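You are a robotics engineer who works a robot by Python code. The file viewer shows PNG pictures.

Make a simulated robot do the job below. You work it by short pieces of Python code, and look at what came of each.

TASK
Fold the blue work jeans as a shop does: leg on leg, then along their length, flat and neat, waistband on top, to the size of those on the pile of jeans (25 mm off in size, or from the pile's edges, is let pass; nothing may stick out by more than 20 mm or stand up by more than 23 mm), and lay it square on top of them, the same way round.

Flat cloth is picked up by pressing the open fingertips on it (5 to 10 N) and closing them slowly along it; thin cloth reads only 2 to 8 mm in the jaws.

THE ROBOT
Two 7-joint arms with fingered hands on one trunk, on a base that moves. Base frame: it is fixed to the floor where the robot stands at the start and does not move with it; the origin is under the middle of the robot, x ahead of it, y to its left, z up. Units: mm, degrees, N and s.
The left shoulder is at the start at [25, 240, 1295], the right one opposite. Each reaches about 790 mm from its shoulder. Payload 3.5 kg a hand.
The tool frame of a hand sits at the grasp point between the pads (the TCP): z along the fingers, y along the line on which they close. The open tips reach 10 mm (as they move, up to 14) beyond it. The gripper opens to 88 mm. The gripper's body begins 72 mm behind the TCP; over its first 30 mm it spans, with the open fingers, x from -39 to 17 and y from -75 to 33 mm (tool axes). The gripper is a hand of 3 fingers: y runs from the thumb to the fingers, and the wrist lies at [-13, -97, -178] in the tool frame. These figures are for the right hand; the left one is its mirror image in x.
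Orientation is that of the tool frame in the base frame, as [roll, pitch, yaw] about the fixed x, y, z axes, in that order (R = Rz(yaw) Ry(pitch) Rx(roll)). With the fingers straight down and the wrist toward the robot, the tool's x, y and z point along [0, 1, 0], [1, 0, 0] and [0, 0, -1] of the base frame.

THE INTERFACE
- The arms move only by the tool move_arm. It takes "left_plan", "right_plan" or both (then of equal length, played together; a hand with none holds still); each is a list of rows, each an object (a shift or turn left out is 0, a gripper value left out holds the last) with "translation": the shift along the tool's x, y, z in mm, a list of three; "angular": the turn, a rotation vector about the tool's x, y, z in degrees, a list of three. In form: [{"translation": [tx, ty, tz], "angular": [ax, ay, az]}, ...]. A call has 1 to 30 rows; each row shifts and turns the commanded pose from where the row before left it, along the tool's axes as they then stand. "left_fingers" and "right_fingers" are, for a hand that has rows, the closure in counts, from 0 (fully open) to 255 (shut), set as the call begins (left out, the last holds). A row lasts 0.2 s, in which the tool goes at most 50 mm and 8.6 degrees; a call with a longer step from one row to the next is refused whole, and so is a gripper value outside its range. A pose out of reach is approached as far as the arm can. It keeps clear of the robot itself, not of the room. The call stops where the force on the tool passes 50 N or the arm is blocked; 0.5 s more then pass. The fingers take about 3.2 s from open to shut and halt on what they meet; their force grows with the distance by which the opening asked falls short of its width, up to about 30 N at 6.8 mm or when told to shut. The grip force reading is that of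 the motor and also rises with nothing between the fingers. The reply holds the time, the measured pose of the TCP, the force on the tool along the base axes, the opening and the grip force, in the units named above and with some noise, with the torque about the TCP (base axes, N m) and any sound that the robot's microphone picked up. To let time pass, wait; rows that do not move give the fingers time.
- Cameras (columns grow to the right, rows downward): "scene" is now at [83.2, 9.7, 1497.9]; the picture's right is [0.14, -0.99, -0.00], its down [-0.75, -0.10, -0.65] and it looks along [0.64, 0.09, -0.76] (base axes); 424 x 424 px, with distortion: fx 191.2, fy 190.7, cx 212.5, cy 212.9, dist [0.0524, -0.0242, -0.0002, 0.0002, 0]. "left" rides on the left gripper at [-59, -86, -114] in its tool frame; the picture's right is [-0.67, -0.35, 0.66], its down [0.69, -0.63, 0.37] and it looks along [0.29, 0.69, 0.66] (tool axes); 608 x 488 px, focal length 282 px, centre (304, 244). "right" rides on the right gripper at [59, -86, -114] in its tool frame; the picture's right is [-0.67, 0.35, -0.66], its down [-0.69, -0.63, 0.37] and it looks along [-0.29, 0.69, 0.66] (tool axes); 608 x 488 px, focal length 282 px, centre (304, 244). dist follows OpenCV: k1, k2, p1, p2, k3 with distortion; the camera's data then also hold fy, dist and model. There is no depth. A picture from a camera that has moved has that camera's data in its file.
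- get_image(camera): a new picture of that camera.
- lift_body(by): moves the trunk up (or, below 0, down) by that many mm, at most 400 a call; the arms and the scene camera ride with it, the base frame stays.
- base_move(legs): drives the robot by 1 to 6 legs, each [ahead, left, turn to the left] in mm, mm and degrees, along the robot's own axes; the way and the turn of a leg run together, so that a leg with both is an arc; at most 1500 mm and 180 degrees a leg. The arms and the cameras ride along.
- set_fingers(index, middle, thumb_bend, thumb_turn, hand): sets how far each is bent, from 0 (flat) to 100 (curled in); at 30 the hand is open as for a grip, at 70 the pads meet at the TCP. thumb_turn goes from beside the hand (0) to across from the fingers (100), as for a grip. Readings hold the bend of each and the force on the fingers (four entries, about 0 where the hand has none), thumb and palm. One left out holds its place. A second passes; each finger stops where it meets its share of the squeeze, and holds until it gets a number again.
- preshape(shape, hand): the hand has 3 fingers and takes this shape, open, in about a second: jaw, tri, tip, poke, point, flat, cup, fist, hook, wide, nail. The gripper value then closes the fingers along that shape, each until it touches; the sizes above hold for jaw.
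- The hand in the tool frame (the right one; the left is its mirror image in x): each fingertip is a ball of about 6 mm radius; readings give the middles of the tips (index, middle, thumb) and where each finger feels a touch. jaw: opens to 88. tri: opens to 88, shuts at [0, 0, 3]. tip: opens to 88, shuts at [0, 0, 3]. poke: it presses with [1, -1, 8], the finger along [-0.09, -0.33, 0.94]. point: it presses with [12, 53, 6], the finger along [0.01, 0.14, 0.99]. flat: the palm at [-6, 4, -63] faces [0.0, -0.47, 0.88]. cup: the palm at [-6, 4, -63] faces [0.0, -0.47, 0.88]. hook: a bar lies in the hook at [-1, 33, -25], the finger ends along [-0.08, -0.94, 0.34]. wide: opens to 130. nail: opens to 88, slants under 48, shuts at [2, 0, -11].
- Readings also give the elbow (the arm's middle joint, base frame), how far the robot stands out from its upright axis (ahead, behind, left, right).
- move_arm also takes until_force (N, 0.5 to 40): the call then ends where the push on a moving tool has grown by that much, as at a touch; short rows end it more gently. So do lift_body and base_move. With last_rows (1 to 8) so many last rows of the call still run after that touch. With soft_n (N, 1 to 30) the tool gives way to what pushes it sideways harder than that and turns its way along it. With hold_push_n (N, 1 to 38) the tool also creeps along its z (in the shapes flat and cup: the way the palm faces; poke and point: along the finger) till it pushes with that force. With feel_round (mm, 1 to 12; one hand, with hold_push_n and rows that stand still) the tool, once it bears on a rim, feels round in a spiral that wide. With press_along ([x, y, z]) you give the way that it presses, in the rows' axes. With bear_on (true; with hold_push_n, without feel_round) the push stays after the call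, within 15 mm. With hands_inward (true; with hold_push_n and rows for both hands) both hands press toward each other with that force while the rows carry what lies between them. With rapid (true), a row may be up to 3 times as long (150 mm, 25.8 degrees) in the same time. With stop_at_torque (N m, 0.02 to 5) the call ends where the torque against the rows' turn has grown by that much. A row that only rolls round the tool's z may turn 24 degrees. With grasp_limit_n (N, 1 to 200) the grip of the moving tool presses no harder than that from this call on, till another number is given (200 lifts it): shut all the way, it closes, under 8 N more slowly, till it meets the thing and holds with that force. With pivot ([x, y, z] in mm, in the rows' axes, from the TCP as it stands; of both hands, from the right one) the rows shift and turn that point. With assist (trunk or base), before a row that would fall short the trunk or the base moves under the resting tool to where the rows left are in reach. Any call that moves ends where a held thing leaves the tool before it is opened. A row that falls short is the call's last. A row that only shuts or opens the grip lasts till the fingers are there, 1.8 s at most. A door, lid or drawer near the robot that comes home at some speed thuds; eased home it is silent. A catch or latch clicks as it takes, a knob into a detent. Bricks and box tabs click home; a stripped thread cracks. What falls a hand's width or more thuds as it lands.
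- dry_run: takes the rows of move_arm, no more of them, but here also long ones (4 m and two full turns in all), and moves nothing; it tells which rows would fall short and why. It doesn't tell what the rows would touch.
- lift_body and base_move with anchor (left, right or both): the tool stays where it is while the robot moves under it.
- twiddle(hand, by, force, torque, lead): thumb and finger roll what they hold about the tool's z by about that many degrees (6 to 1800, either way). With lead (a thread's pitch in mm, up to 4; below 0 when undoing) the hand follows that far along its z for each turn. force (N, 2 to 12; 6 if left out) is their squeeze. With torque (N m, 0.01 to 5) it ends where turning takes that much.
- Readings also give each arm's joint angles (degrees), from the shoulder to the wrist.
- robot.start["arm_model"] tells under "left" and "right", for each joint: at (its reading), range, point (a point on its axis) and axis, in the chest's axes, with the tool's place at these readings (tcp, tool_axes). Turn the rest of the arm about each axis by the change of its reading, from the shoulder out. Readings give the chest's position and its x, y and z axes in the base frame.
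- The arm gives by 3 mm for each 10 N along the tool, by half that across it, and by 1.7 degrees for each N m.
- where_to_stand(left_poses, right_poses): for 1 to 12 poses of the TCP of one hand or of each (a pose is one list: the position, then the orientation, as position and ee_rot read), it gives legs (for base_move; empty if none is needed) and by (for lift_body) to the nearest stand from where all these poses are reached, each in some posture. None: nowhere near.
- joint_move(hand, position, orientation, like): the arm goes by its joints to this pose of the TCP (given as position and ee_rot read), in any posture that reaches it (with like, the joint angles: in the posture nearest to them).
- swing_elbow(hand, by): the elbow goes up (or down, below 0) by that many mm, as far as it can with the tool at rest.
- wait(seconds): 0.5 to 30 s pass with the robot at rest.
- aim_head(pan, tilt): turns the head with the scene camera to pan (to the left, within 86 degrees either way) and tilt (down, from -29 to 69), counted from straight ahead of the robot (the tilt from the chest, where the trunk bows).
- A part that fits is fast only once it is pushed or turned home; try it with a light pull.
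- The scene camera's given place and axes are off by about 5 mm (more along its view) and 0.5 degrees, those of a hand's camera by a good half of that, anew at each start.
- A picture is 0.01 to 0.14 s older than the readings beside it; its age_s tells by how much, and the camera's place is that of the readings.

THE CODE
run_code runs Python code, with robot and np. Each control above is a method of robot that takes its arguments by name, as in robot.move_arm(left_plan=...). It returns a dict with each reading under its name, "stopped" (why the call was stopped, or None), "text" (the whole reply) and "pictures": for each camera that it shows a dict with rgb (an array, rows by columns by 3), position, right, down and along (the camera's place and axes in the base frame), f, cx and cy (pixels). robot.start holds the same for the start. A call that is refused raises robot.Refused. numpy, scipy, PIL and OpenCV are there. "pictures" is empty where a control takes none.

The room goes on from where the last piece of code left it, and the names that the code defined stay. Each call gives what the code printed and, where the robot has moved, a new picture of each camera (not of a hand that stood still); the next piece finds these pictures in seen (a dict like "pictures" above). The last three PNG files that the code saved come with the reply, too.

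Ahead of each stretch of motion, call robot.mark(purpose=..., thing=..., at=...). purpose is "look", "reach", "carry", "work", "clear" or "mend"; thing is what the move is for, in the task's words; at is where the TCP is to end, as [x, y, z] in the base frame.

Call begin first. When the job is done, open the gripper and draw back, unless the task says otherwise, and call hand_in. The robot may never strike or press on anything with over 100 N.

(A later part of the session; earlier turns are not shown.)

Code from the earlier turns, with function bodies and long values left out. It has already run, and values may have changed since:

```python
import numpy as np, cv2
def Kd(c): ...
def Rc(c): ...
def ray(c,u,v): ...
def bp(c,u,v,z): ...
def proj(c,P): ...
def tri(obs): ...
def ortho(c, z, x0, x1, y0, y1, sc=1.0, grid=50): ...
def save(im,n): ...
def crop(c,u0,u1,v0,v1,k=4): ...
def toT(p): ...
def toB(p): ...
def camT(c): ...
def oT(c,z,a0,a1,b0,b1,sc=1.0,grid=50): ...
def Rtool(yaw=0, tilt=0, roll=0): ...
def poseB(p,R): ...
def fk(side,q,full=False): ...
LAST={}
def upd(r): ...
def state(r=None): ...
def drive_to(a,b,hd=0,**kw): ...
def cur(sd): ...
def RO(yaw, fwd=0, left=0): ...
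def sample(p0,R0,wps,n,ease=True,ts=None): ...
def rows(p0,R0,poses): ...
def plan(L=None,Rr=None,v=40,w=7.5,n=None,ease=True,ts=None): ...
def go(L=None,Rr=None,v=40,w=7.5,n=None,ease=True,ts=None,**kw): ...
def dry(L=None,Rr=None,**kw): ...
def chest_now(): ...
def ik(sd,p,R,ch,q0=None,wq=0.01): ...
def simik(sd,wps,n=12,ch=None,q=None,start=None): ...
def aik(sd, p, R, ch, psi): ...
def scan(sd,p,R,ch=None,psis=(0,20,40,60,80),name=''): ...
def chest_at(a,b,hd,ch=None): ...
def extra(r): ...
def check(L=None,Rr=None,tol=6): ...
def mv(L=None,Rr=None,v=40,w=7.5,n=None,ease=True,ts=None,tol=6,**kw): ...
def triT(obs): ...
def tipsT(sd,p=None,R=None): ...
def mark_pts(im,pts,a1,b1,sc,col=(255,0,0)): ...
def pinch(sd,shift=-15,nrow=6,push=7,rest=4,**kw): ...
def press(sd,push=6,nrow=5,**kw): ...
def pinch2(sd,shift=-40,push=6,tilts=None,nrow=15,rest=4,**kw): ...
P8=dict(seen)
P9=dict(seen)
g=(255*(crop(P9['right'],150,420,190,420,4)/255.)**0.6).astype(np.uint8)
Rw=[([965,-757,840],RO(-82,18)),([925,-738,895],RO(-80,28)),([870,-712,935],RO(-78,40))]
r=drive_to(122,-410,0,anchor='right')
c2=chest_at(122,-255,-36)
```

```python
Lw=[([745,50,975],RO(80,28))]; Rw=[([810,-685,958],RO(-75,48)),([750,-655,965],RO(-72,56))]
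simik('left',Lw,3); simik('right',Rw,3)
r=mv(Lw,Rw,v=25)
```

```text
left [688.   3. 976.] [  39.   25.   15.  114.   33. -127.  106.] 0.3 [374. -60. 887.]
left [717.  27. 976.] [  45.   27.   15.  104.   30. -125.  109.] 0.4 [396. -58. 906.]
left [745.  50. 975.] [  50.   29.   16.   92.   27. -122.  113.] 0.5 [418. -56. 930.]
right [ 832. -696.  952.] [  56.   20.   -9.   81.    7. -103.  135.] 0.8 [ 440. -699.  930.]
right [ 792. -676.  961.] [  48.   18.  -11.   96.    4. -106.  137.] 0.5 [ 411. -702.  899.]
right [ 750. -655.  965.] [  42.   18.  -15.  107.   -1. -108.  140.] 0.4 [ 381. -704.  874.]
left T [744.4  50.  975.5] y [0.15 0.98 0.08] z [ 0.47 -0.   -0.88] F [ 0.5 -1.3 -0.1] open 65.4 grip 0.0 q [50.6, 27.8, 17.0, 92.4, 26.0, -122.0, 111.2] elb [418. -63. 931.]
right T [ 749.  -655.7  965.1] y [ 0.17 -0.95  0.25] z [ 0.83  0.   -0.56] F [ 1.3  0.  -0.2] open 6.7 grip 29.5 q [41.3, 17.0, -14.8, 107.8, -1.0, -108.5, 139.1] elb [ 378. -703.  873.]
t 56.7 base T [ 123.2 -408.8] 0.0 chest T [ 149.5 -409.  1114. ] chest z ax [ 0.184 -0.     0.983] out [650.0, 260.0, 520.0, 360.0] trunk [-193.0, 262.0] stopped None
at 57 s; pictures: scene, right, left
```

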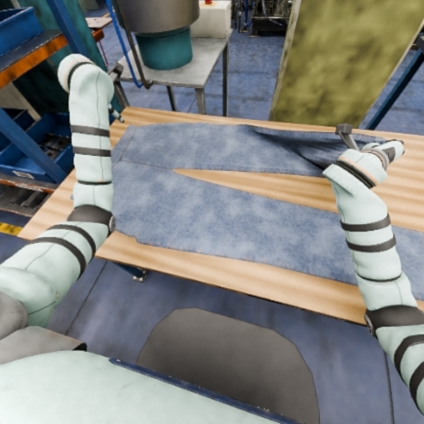

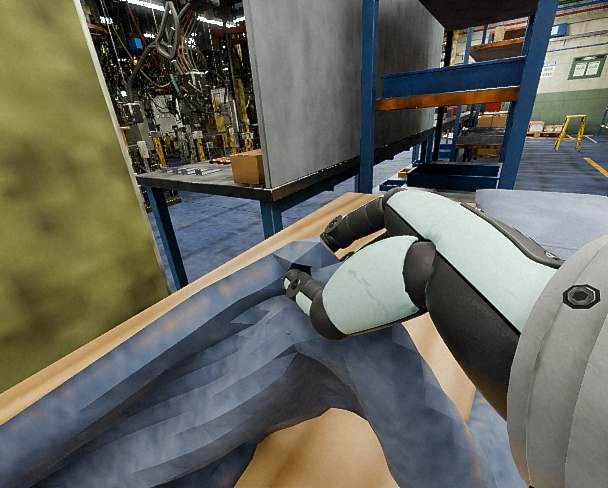

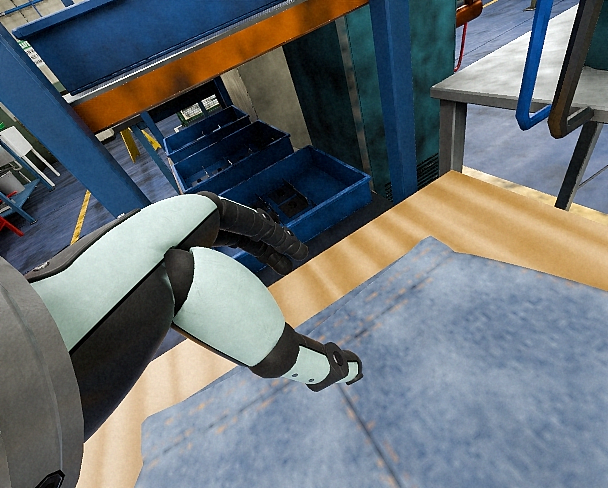

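```python
PL=dict(seen)
r=drive_to(122,-295,-37,anchor='right'); extra(r); state()
assert not r['stopped']
LG=Rtool(88,2,-16)
print(np.round(tipsT('left',np.array([940,60,812.]),LG),1))
Lw=[([940,60,865],LG)]
simik('left',Lw,4)
r=mv(Lw,None,left_fingers=0)
robot.aim_head(pan=42,tilt=48)
```

```text
left T [ 895.5 -300.2  976.2] y [0.71 0.7  0.08] z [ 0.37 -0.28 -0.88] F [0.2 0.3 0.4] open 65.4 grip 0.1 q [50.5, 28.4, 16.2, 92.5, 27.1, -122.7, 112.3] elb [ 568. -192.  932.]
right T [ 751.3 -652.5  965.5] y [ 0.17 -0.95  0.26] z [ 0.83 -0.   -0.56] F [ 0.5  0.6 -1. ] open 6.7 grip 30.1 q [73.5, 1.0, -37.3, 59.9, 0.2, -72.4, 138.2] elb [ 301. -626.  983.]
t 65.5 base T [ 115.7 -294.7] -37.0 chest T [ 145.  -309.5 1113.9] chest z ax [ 0.148 -0.11   0.983] out [740.0, 260.0, 520.0, 310.0] trunk [-193.0, 262.0] stopped None
[[947.8  96.4 810.4]
 [933.   96.4 807.6]
 [939.1  23.1 807.2]]
left [ 907. -210.  948.] [  45.   32.   23.   90.   26. -123.  115.] 0.1 [ 568. -157.  922.]
left [ 918. -120.  921.] [  41.   37.   28.   84.   24. -121.  117.] 0.2 [ 569. -121.  925.]
left [929. -30. 893.] [  39.   44.   31.   71.   22. -116.  119.] 0.6 [574. -87. 941.]
left [940.  60. 865.] [  41.   53.   30.   49.   18. -104.  120.] 2.0 [590. -60. 982.]
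left T [940.9  60.1 865. ] y [0.04 1.   0.04] z [ 0.28  0.02 -0.96] F [ 0.2 -1.6  1. ] open 81.8 grip 0.1 q [42.0, 53.2, 30.6, 47.8, 16.9, -103.5, 119.4] elb [588. -62. 986.]
right T [ 751.7 -653.1  964.9] y [ 0.17 -0.95  0.26] z [ 0.83 -0.   -0.56] F [ 1.  -0.5 -1.6] open 6.7 grip 30.0 q [73.4, 1.1, -37.3, 59.9, 0.3, -72.3, 138.2] elb [ 301. -627.  983.]
t 68.8 base T [ 115.7 -294.8] -36.9 chest T [ 145.5 -308.9 1114.1] chest z ax [ 0.148 -0.109  0.983] out [740.0, 260.0, 830.0, 310.0] trunk [-193.0, 262.0] stopped None
at 70 s; pictures: scene, right, left
```

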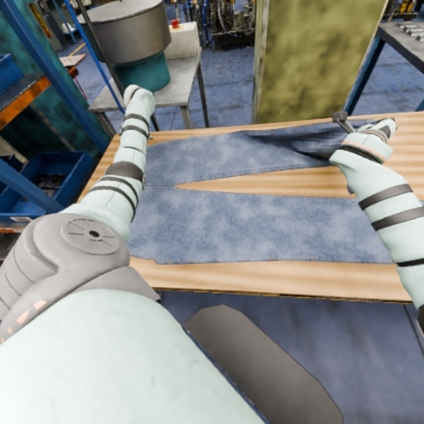

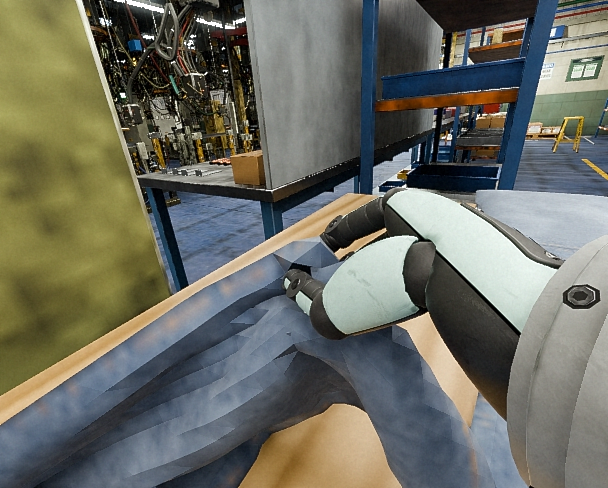

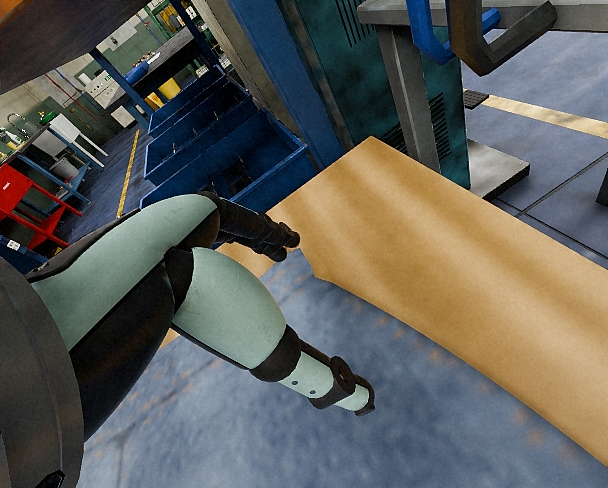

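```python
P10=dict(seen)
im=oT(P10['left'],804,800,1090,-80,260,3,25)
save(mark_pts(im,tipsT('left'),1090,260,3),'b.png')
print(np.round(tipsT('left'),1))
save(oT(P10['scene'],802,350,1100,-900,300,1.0),'a.png')
```

```text
[[948.4 108.6 866.8]
 [935.9 109.8 861.3]
 [938.8   9.4 862.5]]
at 70 s; pictures: b.png, a.png
```

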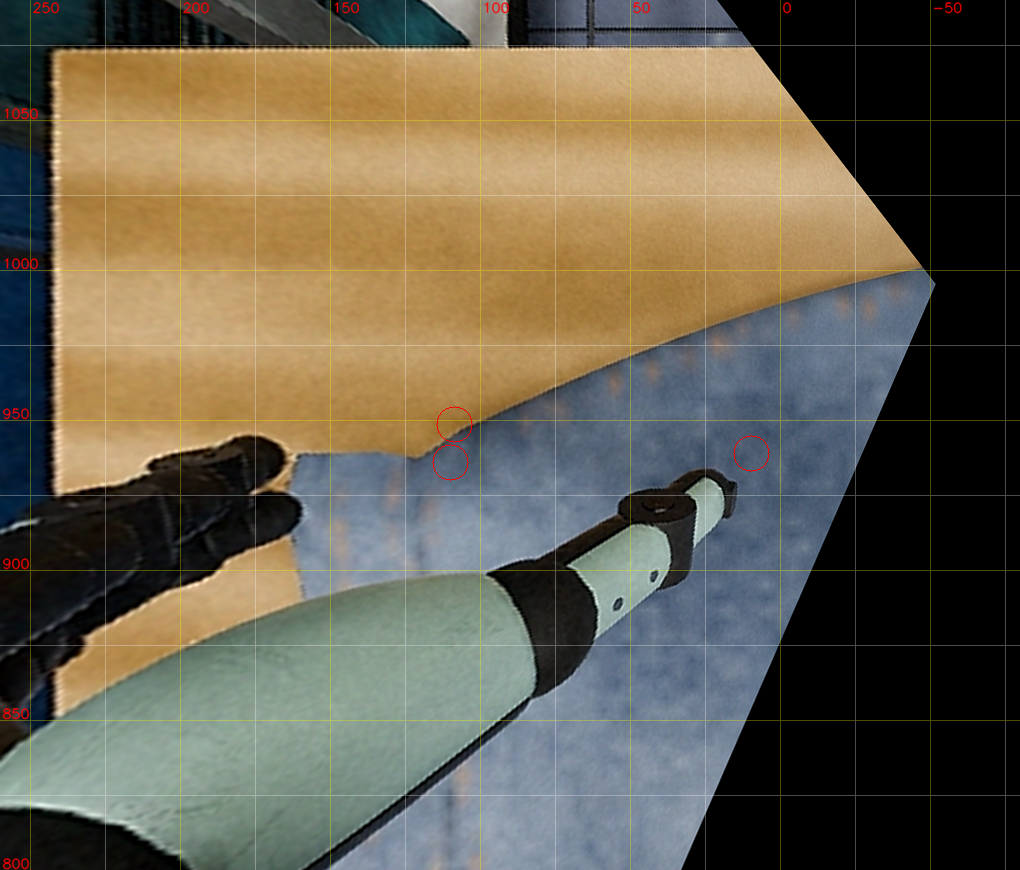

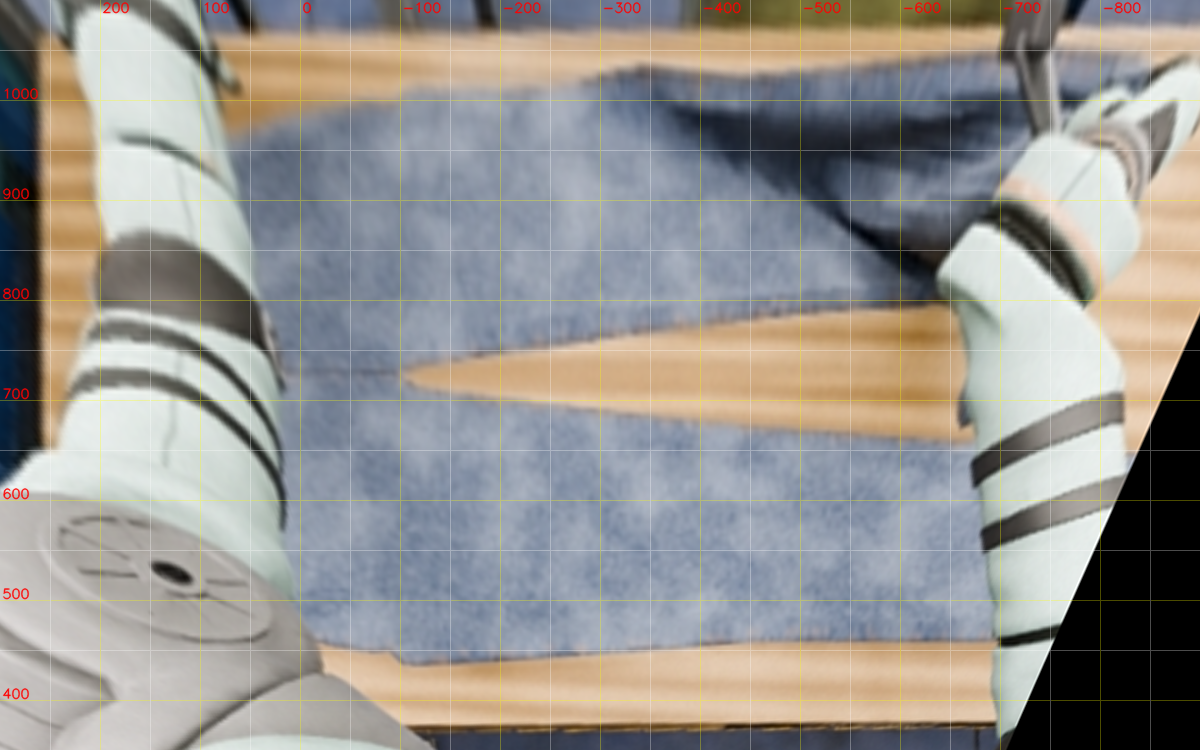

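```python
robot.mark(purpose='reach',thing='far leg of the jeans, hip edge (pinch)',at=list(toB([938,70,812])))
LG=Rtool(95,3,-17)
print(np.round(tipsT('left',np.array([938,70,812.]),LG),1))
simik('left',[([938,70,812],LG)],2)
r=mv([([938,70,816],LG)],None,v=18)
r=press('left',6,5)
```

```text
[[939.3 119.  814.7]
 [926.8 118.7 809. ]
 [942.4  19.5 808.6]]
left [939.  65. 839.] [  43.   53.   29.   43.   14. -100.  124.] 0.6 [593. -66. 982.]
left [938.  70. 812.] [ 44.  53.  26.  35.  11. -95. 128.] 1.2 [597. -72. 986.]
left T [937.4  69.6 816.4] y [-0.09  0.99  0.05] z [ 0.29  0.08 -0.95] F [ 1.1 -0.7 -0.3] open 81.8 grip 0.1 q [44.5, 52.7, 26.9, 35.4, 10.5, -95.8, 128.1] elb [593. -72. 990.]
right T [ 751.7 -653.1  964.9] y [ 0.17 -0.95  0.25] z [ 0.83 -0.   -0.56] F [ 1.  -0.4 -1.5] open 6.7 grip 30.3 q [73.4, 1.1, -37.3, 59.9, 0.3, -72.3, 138.2] elb [ 301. -627.  983.]
t 71.5 base T [ 115.7 -294.8] -36.9 chest T [ 145.6 -309.  1114.1] chest z ax [ 0.149 -0.109  0.983] out [740.0, 260.0, 830.0, 310.0] trunk [-193.0, 262.0] stopped None
left T [937.5  69.2 812.5] y [-0.09  0.99  0.05] z [ 0.29  0.08 -0.95] F [0.9 0.  3.9] open 81.8 grip 0.0 q [45.0, 52.8, 26.2, 33.7, 9.9, -94.2, 128.1] elb [595. -75. 991.]
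right T [ 751.2 -653.2  965.2] y [ 0.17 -0.95  0.25] z [ 0.83 -0.   -0.56] F [ 0.2 -0.4 -1.8] open 6.7 grip 30.2 q [73.5, 1.0, -37.3, 59.8, 0.2, -72.2, 138.2] elb [ 301. -627.  983.]
t 72.7 base T [ 115.7 -294.8] -36.9 chest T [ 144.5 -309.3 1114.2] chest z ax [ 0.147 -0.109  0.983] out [740.0, 260.0, 830.0, 310.0] trunk [-193.0, 262.0] stopped None
[0.0, 0.1, 0.1, 0.0, 0.0, 0.0] [30.0, 30.0, 35.0, 97.0] [[938.5 118.2 815.3]
 [926.1 117.9 809.6]
 [942.3  18.7 809. ]]
at 73 s; pictures: scene, left
```

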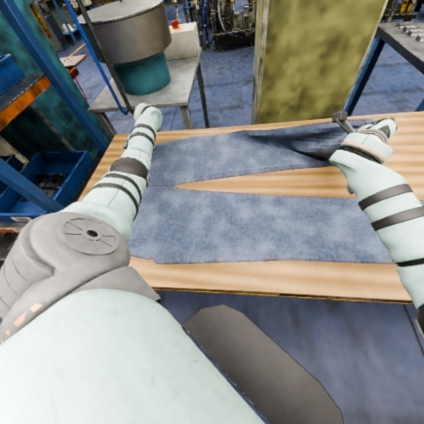

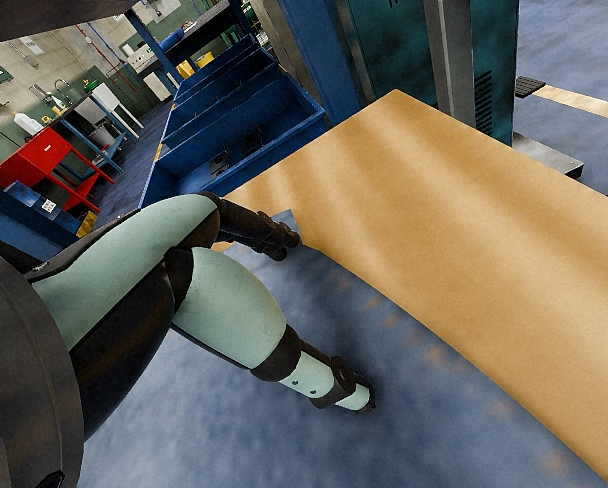

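```python
r=press('left',7,4)
r=pinch2('left',-32,7,[0,-1,-0.8,0.3,2.0],rest=3)
```

```text
left T [937.3  68.7 812.1] y [-0.09  0.99  0.05] z [ 0.29  0.08 -0.95] F [ 0.5 -1.   7.6] open 77.4 grip 0.0 q [45.1, 52.8, 26.1, 33.5, 9.9, -94.0, 128.1] elb [595. -75. 991.]
right T [ 751.  -653.4  965.1] y [ 0.17 -0.95  0.25] z [ 0.83 -0.   -0.56] F [ 0.5 -0.2 -1.6] open 6.7 grip 30.1 q [73.5, 1.0, -37.4, 59.7, 0.2, -72.2, 138.2] elb [ 301. -627.  984.]
t 75.7 base T [ 115.7 -294.8] -36.9 chest T [ 144.3 -309.6 1114.2] chest z ax [ 0.147 -0.11   0.983] out [740.0, 260.0, 830.0, 310.0] trunk [-193.0, 262.0] stopped None
[0.0, 0.0, 0.0, 0.0, 0.0, 0.0] [30.0, 30.0, 38.0, 97.0] [[938.3 117.7 814.9]
 [925.9 117.4 809.2]
 [943.3  21.5 809.3]]
left T [939.9  37.5 812.2] y [-0.1   0.99  0.09] z [ 0.28  0.11 -0.95] F [-1.1 -1.2  7.6] open 54.6 grip 26.5 q [47.6, 49.8, 24.7, 34.2, 7.1, -97.7, 132.3] elb [598. -94. 987.]
right T [ 750.7 -653.5  965.3] y [ 0.17 -0.95  0.25] z [ 0.83 -0.   -0.56] F [ 0.4 -0.7 -2.5] open 6.7 grip 29.9 q [73.6, 1.0, -37.4, 59.6, 0.2, -72.2, 138.2] elb [ 301. -627.  984.]
t 79.9 base T [ 115.7 -294.8] -36.9 chest T [ 143.7 -309.8 1114.2] chest z ax [ 0.147 -0.11   0.983] out [740.0, 260.0, 810.0, 310.0] trunk [-193.0, 262.0] stopped None
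[0.0, 0.0, 0.0, 0.0, 0.1, 0.0] [32.0, 37.0, 59.0, 100.0] [[940.5  84.7 815.6]
 [927.4  78.6 809.9]
 [943.1  21.4 810. ]]
at 80 s; pictures: scene, left
```

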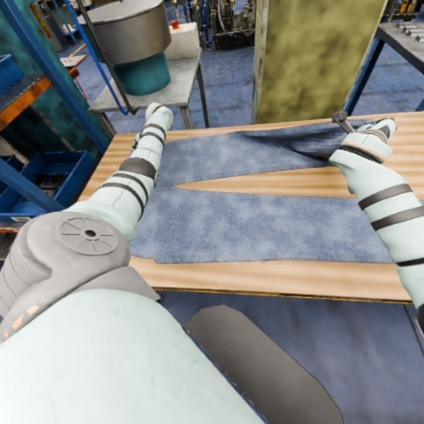

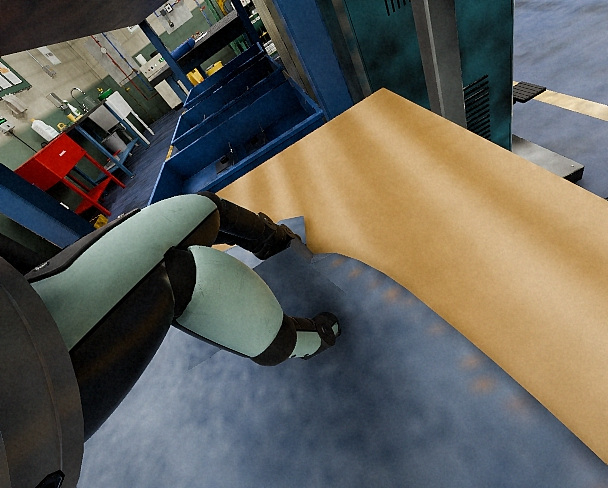

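```python
r=upd(robot.move_arm(left_plan=[{'translation':[0,0,0]}]*8,left_fingers=255)); extra(r); state()
print(LAST['left_finger forces'],LAST['left_bend'],np.round(tipsT('left'),1))
```

```text
left T [939.3  37.6 812.3] y [-0.1   0.99  0.09] z [ 0.28  0.12 -0.95] F [-1.  -4.2  8.7] open 16.8 grip 30.3 q [47.8, 49.8, 24.6, 33.9, 7.0, -97.8, 132.3] elb [598. -95. 988.]
right T [ 750.8 -653.2  965.6] y [ 0.17 -0.95  0.25] z [ 0.83 -0.   -0.56] F [ 0.2 -0.4 -1. ] open 6.7 grip 29.7 q [73.6, 0.9, -37.4, 59.6, 0.2, -72.3, 138.2] elb [ 301. -626.  984.]
t 83.0 base T [ 115.7 -294.8] -36.9 chest T [ 143.6 -310.1 1114.2] chest z ax [ 0.147 -0.11   0.983] out [740.0, 260.0, 790.0, 310.0] trunk [-193.0, 262.0] stopped None
[0.1, 0.0, 0.1, 0.0, 0.0, 0.1] [52.0, 54.0, 79.0, 100.0] [[942.9  63.3 812.7]
 [929.6  60.3 808.6]
 [938.5  53.3 822.8]]
at 83 s; pictures: scene, left
```

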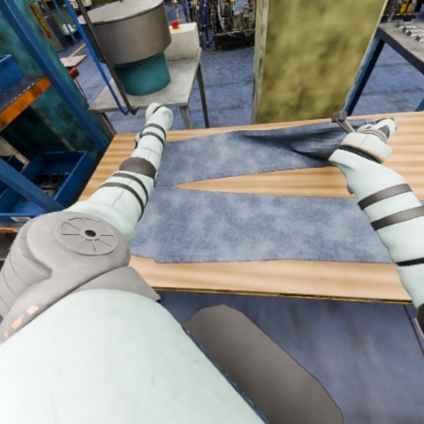

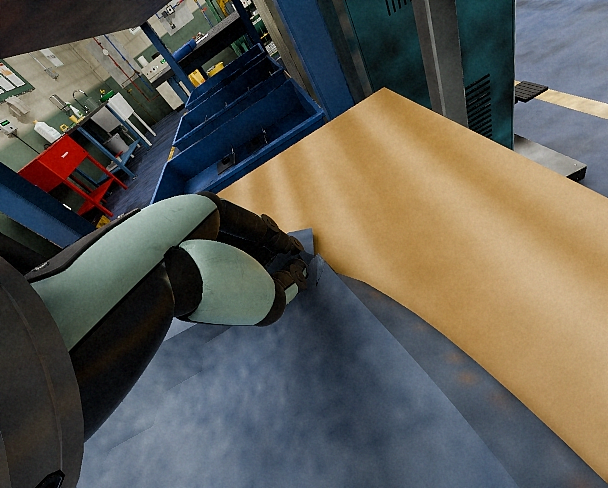

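```python
robot.mark(purpose='work',thing='far leg of the jeans: fold leg on leg',at=list(toB([800,25,992])))
Lw=[([930,35,845],Rtool(93,4,-20)),([895,30,915],RO(88,28)),([850,27,965],RO(84,35)),([800,25,992],RO(80,42))]
Rw=[([750,-660,968],RO(-72,56)),([750,-680,975],RO(-72,56)),([748,-700,985],RO(-72,56)),([745,-715,992],RO(-72,56))]
simik('left',Lw,4); simik('right',Rw,3)
r=mv(Lw,Rw,v=20,ts=[0,0.2,0.52,0.78,1])
```

```text
left [921.  33. 868.] [  37.   45.   35.   63.   13. -110.  128.] 2.0 [570. -75. 943.]
left [892.  30. 920.] [  32.   41.   42.   84.   18. -118.  124.] 1.0 [548. -69. 917.]
left [851.  27. 965.] [  28.   37.   47.  103.   21. -124.  121.] 0.7 [526. -67. 896.]
left [800.  25. 992.] [  22.   32.   50.  120.   24. -125.  118.] 0.6 [493. -59. 871.]
right [ 750. -674.  973.] [ 74.   3. -37.  59.   2. -70. 136.] 0.1 [ 301. -638.  988.]
right [ 749. -695.  982.] [ 75.   6. -36.  60.   4. -69. 134.] 0.1 [ 299. -650.  993.]
right [ 745. -715.  992.] [ 75.   8. -35.  60.   6. -68. 132.] 0.2 [ 295. -662.  998.]
left T [799.   25.7 987.9] y [0.13 0.99 0.11] z [ 0.67 -0.01 -0.74] F [-0.8 -0.  -1.3] open 15.4 grip 29.0 q [21.1, 31.9, 50.5, 120.7, 25.5, -125.7, 119.1] elb [487. -56. 871.]
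right T [ 745.9 -714.5  991.4] y [ 0.17 -0.95  0.25] z [ 0.83  0.   -0.56] F [-0.6  0.7 -1.8] open 6.7 grip 29.5 q [74.7, 7.5, -33.7, 60.9, 5.5, -68.3, 130.9] elb [ 292. -660.  996.]
t 87.3 base T [ 115.7 -294.8] -36.9 chest T [ 145.  -309.2 1114.1] chest z ax [ 0.148 -0.109  0.983] out [780.0, 260.0, 700.0, 300.0] trunk [-193.0, 262.0] stopped None
at 87 s; pictures: scene, right, left
```

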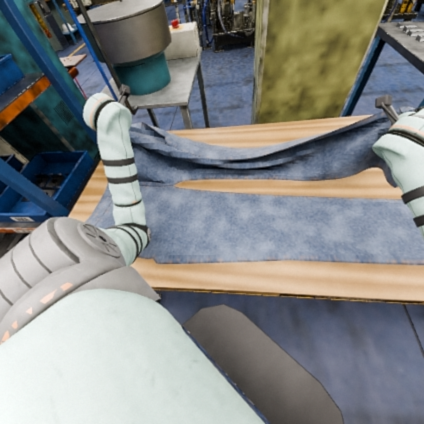

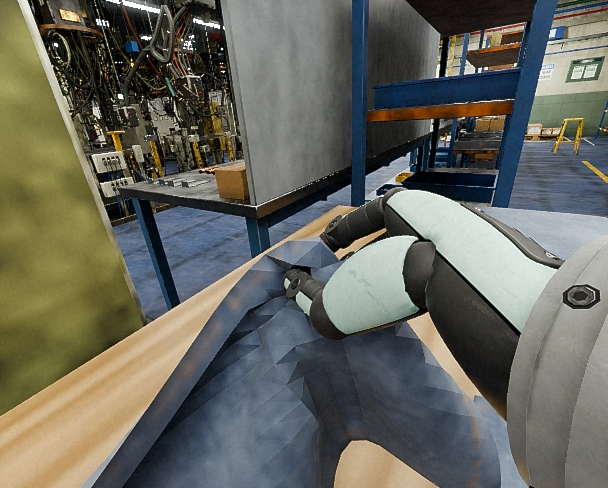

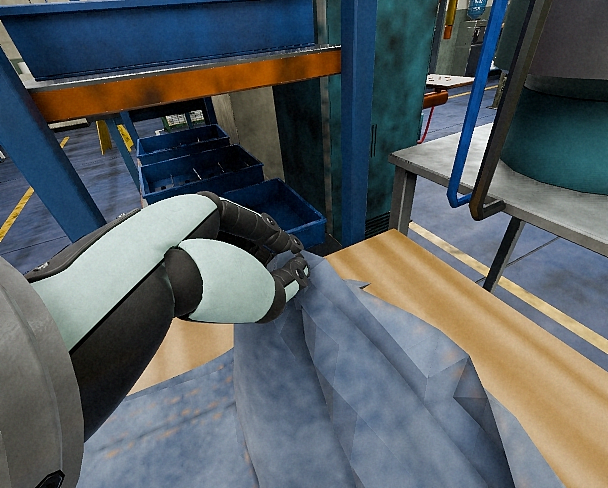

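```python
r=drive_to(40,-350,0,anchor='both'); extra(r); state()
robot.aim_head(pan=0,tilt=45)
```

```text
left T [808.3   9.5 988.1] y [0.15 0.98 0.11] z [ 0.67 -0.02 -0.74] F [-0.4 -1.2  0.1] open 15.2 grip 30.0 q [65.1, 26.9, -1.4, 65.3, 11.3, -94.5, 125.4] elb [399. -43. 987.]
right T [ 737.2 -730.7  991.7] y [ 0.16 -0.95  0.26] z [ 0.83 -0.02 -0.56] F [-0.5  2.2 -1.9] open 6.7 grip 30.1 q [48.1, 35.6, -10.5, 92.1, 10.9, -91.2, 135.1] elb [ 320. -731.  936.]
t 93.4 base T [  49.  -349.5] -1.1 chest T [  75.7 -349.7 1114.2] chest z ax [ 0.185 -0.005  0.983] out [770.0, 260.0, 430.0, 450.0] trunk [-193.0, 261.0] stopped None
at 95 s; pictures: scene, right, left
```

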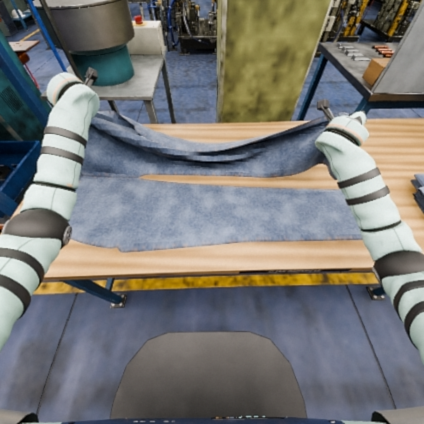

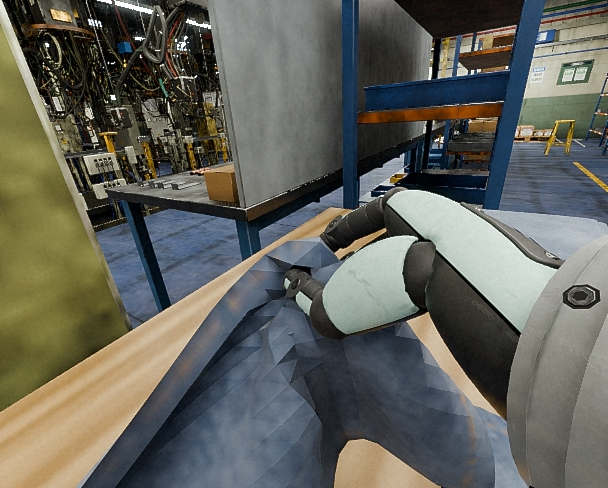

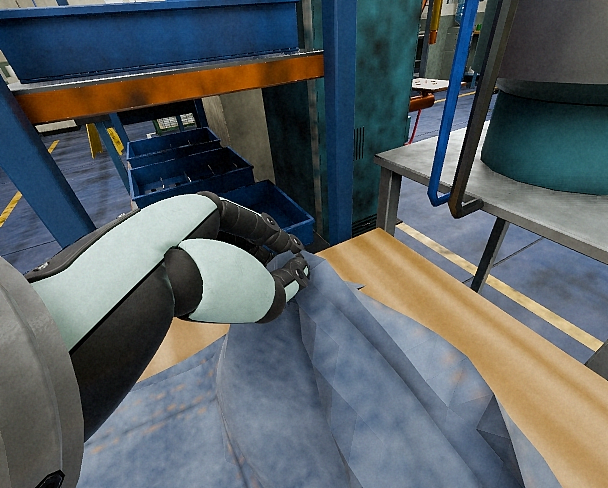

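```python
Lw=[([760,15,1003],RO(82,46)),([700,20,1005],RO(84,50))]
Rw=[([725,-742,1012],RO(-75,56)),([695,-752,1020],RO(-78,56))]
r=mv(Lw,Rw,v=18)
```

```text
left T [ 698.7   19.9 1005.7] y [0.07 0.99 0.08] z [ 0.77  0.   -0.64] F [ 0.  -1.8 -1. ] open 15.0 grip 29.8 q [47.5, 21.5, 8.2, 102.1, 12.5, -111.5, 128.6] elb [340. -39. 906.]
right T [ 694.2 -751.9 1019.8] y [ 0.12 -0.98  0.17] z [ 0.83 -0.   -0.56] F [ 0.7  1.7 -1.8] open 6.6 grip 30.5 q [44.5, 35.4, -1.7, 102.7, 18.8, -101.6, 134.5] elb [ 306. -737.  926.]
t 97.5 base T [  49.  -349.5] -1.1 chest T [  74.8 -349.7 1114.3] chest z ax [ 0.184 -0.005  0.983] out [670.0, 260.0, 440.0, 450.0] trunk [-193.0, 261.0] stopped None
at 98 s; pictures: scene, right, left
```

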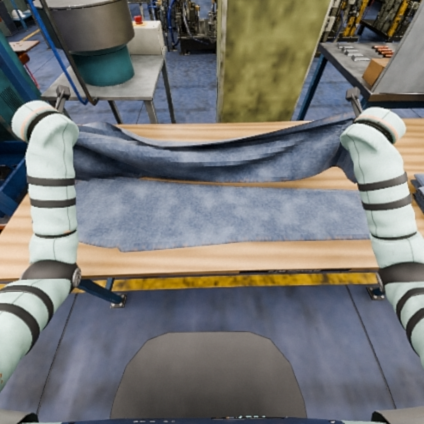

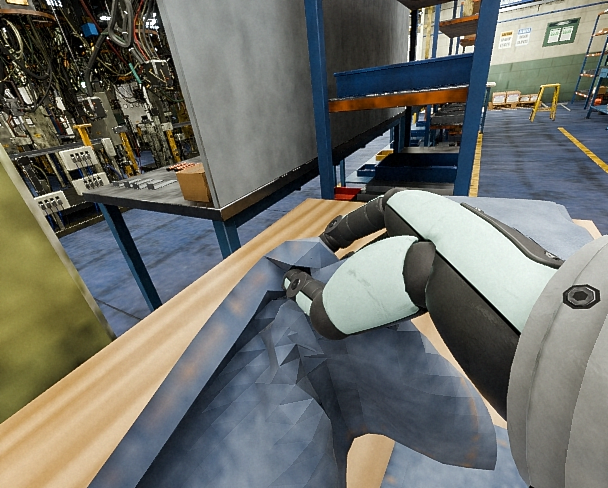

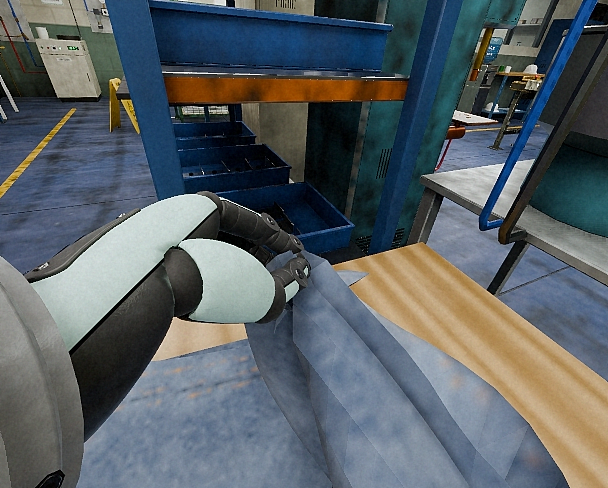

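```python
P11=dict(seen)
save((255*(crop(P11['scene'],20,410,90,290,4)/255.)**0.8).astype(np.uint8),'a.png')
save(oT(P11['scene'],802,350,1100,-950,300,1.0),'b.png')
```

```text
at 98 s; pictures: a.png, b.png
```

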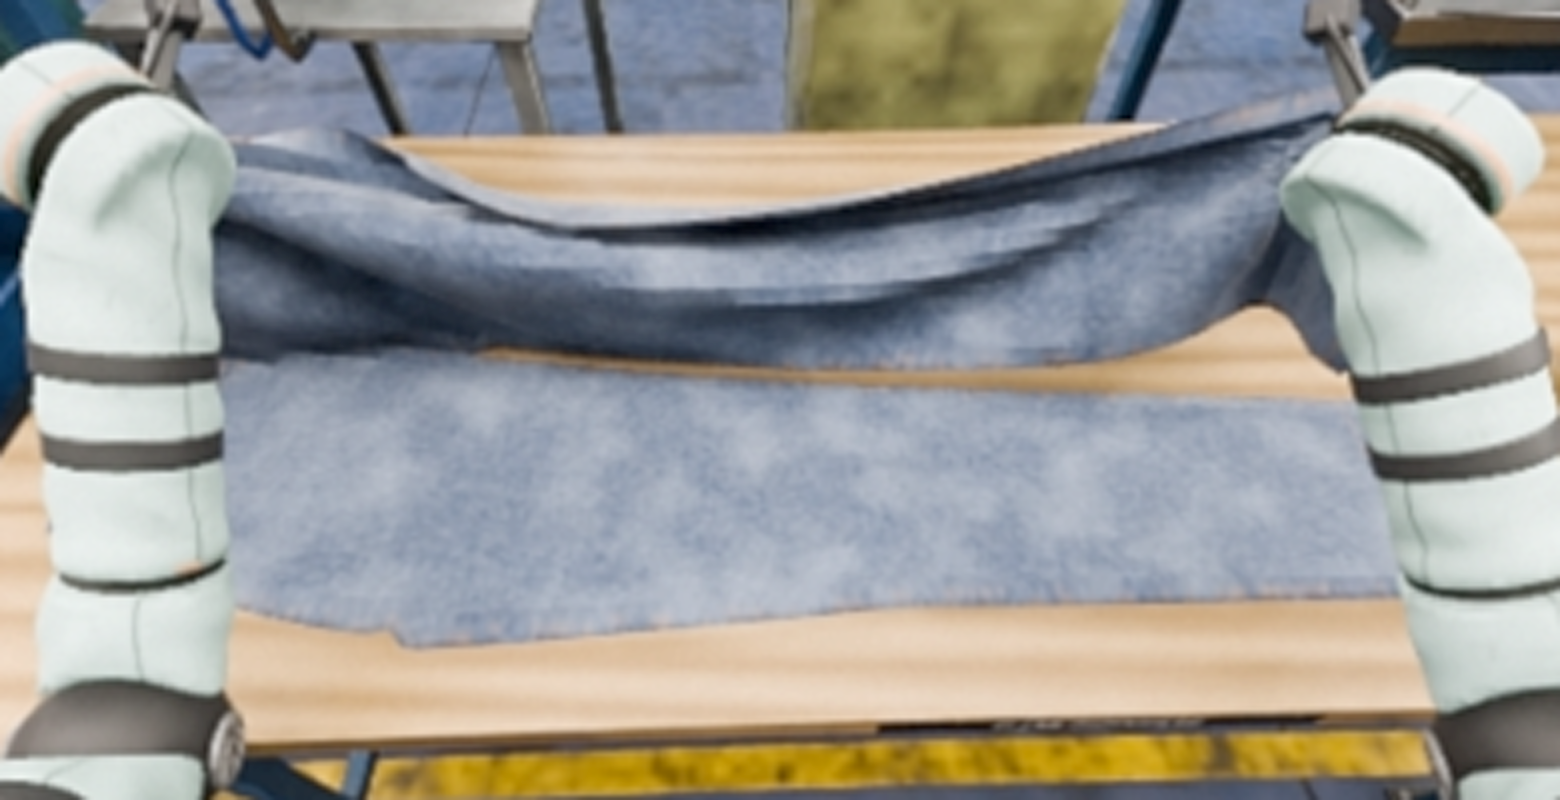

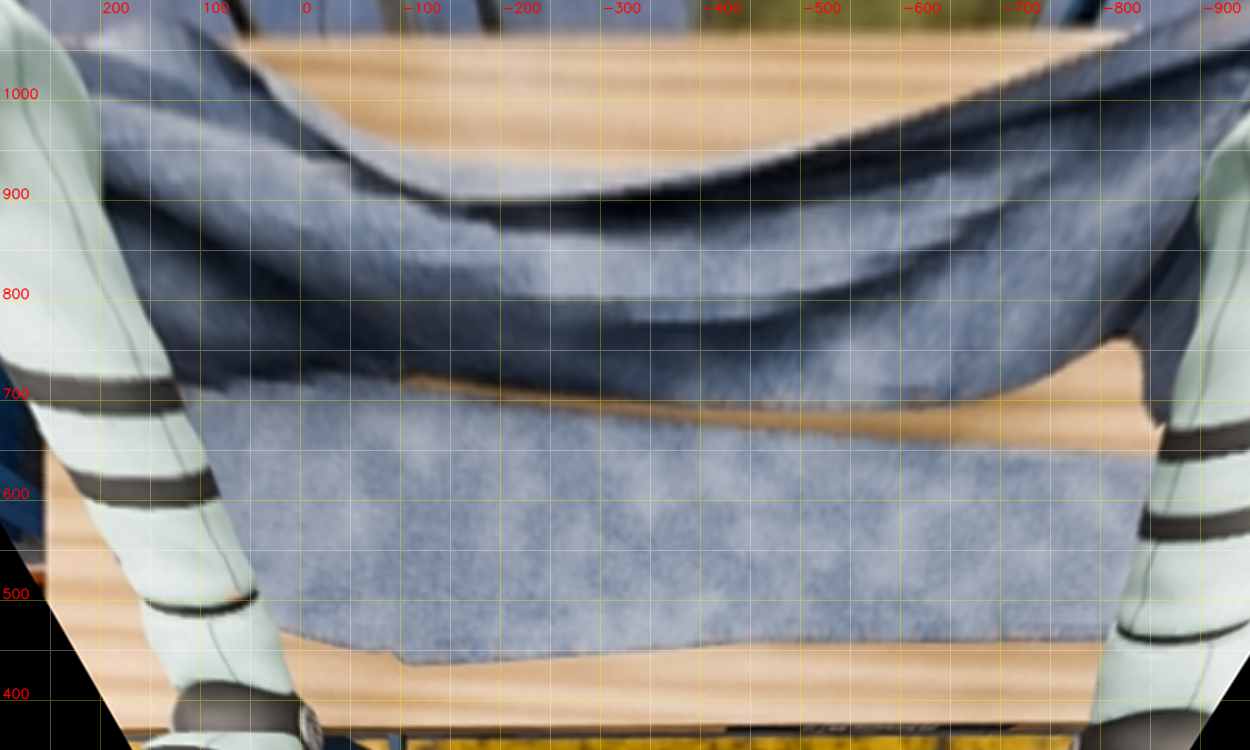

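```python
Lw=[([665,26,1003],RO(85,52)),([612,28,980],RO(86,54))]
Rw=[([665,-760,1018],RO(-79,56)),([612,-762,995],RO(-80,56))]
r=mv(Lw,Rw,v=14)
```

```text
left T [612.8  27.7 979.9] y [0.05 1.   0.05] z [ 0.81 -0.01 -0.59] F [-0.9 -2.1 -1.7] open 15.0 grip 29.8 q [32.1, 18.2, 10.8, 122.7, 14.0, -114.2, 130.3] elb [268. -34. 854.]
right T [ 612.1 -762.4  995.7] y [ 0.1  -0.98  0.14] z [ 0.83  0.   -0.56] F [ 0.2  2.3 -0.6] open 6.6 grip 30.0 q [30.5, 33.2, 5.2, 120.5, 21.9, -108.1, 135.2] elb [ 243. -744.  883.]
t 102.0 base T [  49.  -349.5] -1.1 chest T [  74.  -349.5 1114.4] chest z ax [ 0.183 -0.005  0.983] out [590.0, 260.0, 440.0, 460.0] trunk [-193.0, 261.0] stopped None
at 102 s; pictures: scene, right, left
```

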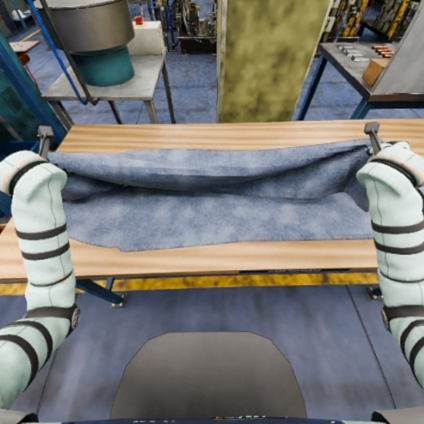

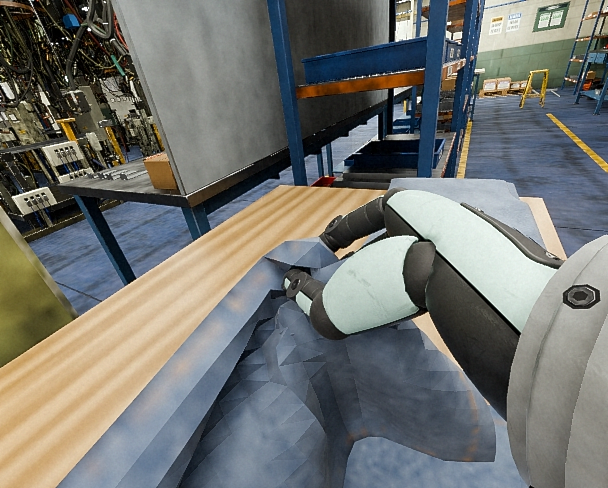

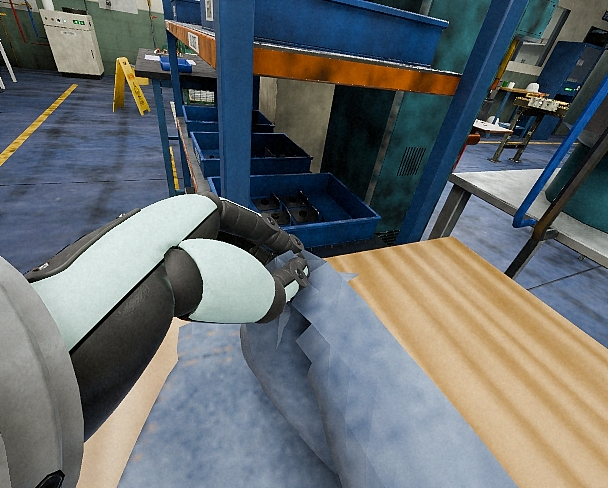

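```python
Lw=[([565,28,938],RO(87,55)),([533,28,888],RO(88,56)),([520,28,845],RO(88,56))]
Rw=[([550,-764,945],RO(-82,56)),([508,-765,892],RO(-84,56)),([490,-765,845],RO(-86,56))]
simik('left',Lw,3); simik('right',Rw,3)
r=mv(Lw,Rw,v=18)
```

```text
left [570.  28. 944.] [  21.   17.    9.  130.   11. -110.  133.] 0.5 [214. -28. 831.]
left [539.  28. 900.] [  10.   18.    5.  132.    5. -102.  137.] 0.7 [153. -20. 821.]
left [520.  28. 845.] [  1.  19.   0. 129.  -3. -91. 143.] 0.8 [105. -10. 823.]
right [ 559. -764.  954.] [  18.   32.    6.  129.   19. -105.  138.] 0.5 [ 181. -746.  859.]
right [ 515. -765.  904.] [  5.  31.   4. 133.  12. -98. 142.] 0.7 [ 113. -746.  850.]
right [ 490. -765.  845.] [ -3.  30.  -0. 130.   3. -87. 148.] 0.9 [  65. -742.  851.]
left T [518.7  28.  844.8] y [0.02 1.   0.04] z [ 0.83  0.01 -0.56] F [-2.2 -2.3  0.9] open 15.0 grip 30.6 q [1.2, 19.1, 0.4, 129.2, -3.1, -90.7, 142.9] elb [102. -11. 822.]
right T [ 489.3 -764.5  845.3] y [ 0.04 -1.    0.06] z [ 0.83 -0.   -0.56] F [ 1.3  0.4 -0.7] open 6.6 grip 30.2 q [-3.2, 30.3, -0.4, 130.5, 2.4, -87.9, 147.9] elb [  64. -742.  849.]
t 107.0 base T [  49.  -349.5] -1.1 chest T [  72.2 -349.7 1113.7] chest z ax [ 0.182 -0.005  0.983] out [480.0, 260.0, 440.0, 460.0] trunk [-193.0, 261.0] stopped None
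at 107 s; pictures: scene, right, left
```

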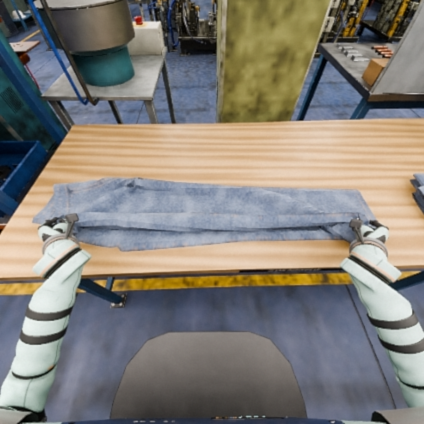

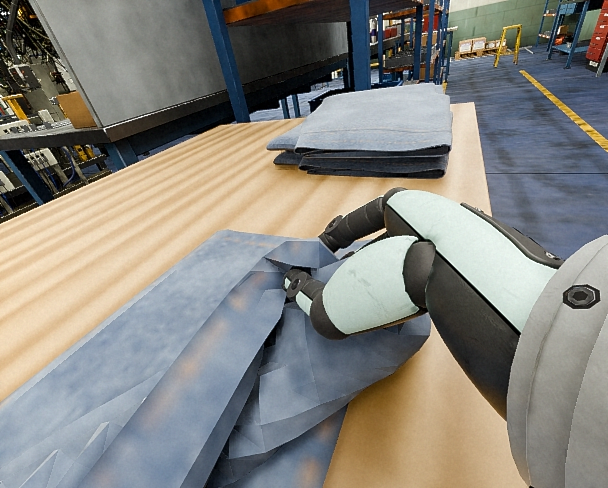

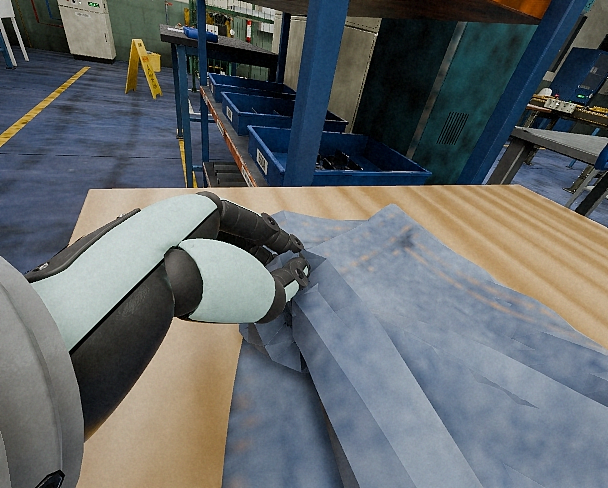

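```python
P12=dict(seen)
save(oT(P12['scene'],810,350,850,-950,280,1.3),'a.png')
save(np.hstack([oT(P12['left'],812,400,800,-100,260,2.2),oT(P12['right'],812,400,800,-950,-600,2.2)]),'b.png')
save(crop(P12['right'],250,480,70,200,6),'c.png')
```

```text
at 107 s; pictures: a.png, b.png, c.png
```

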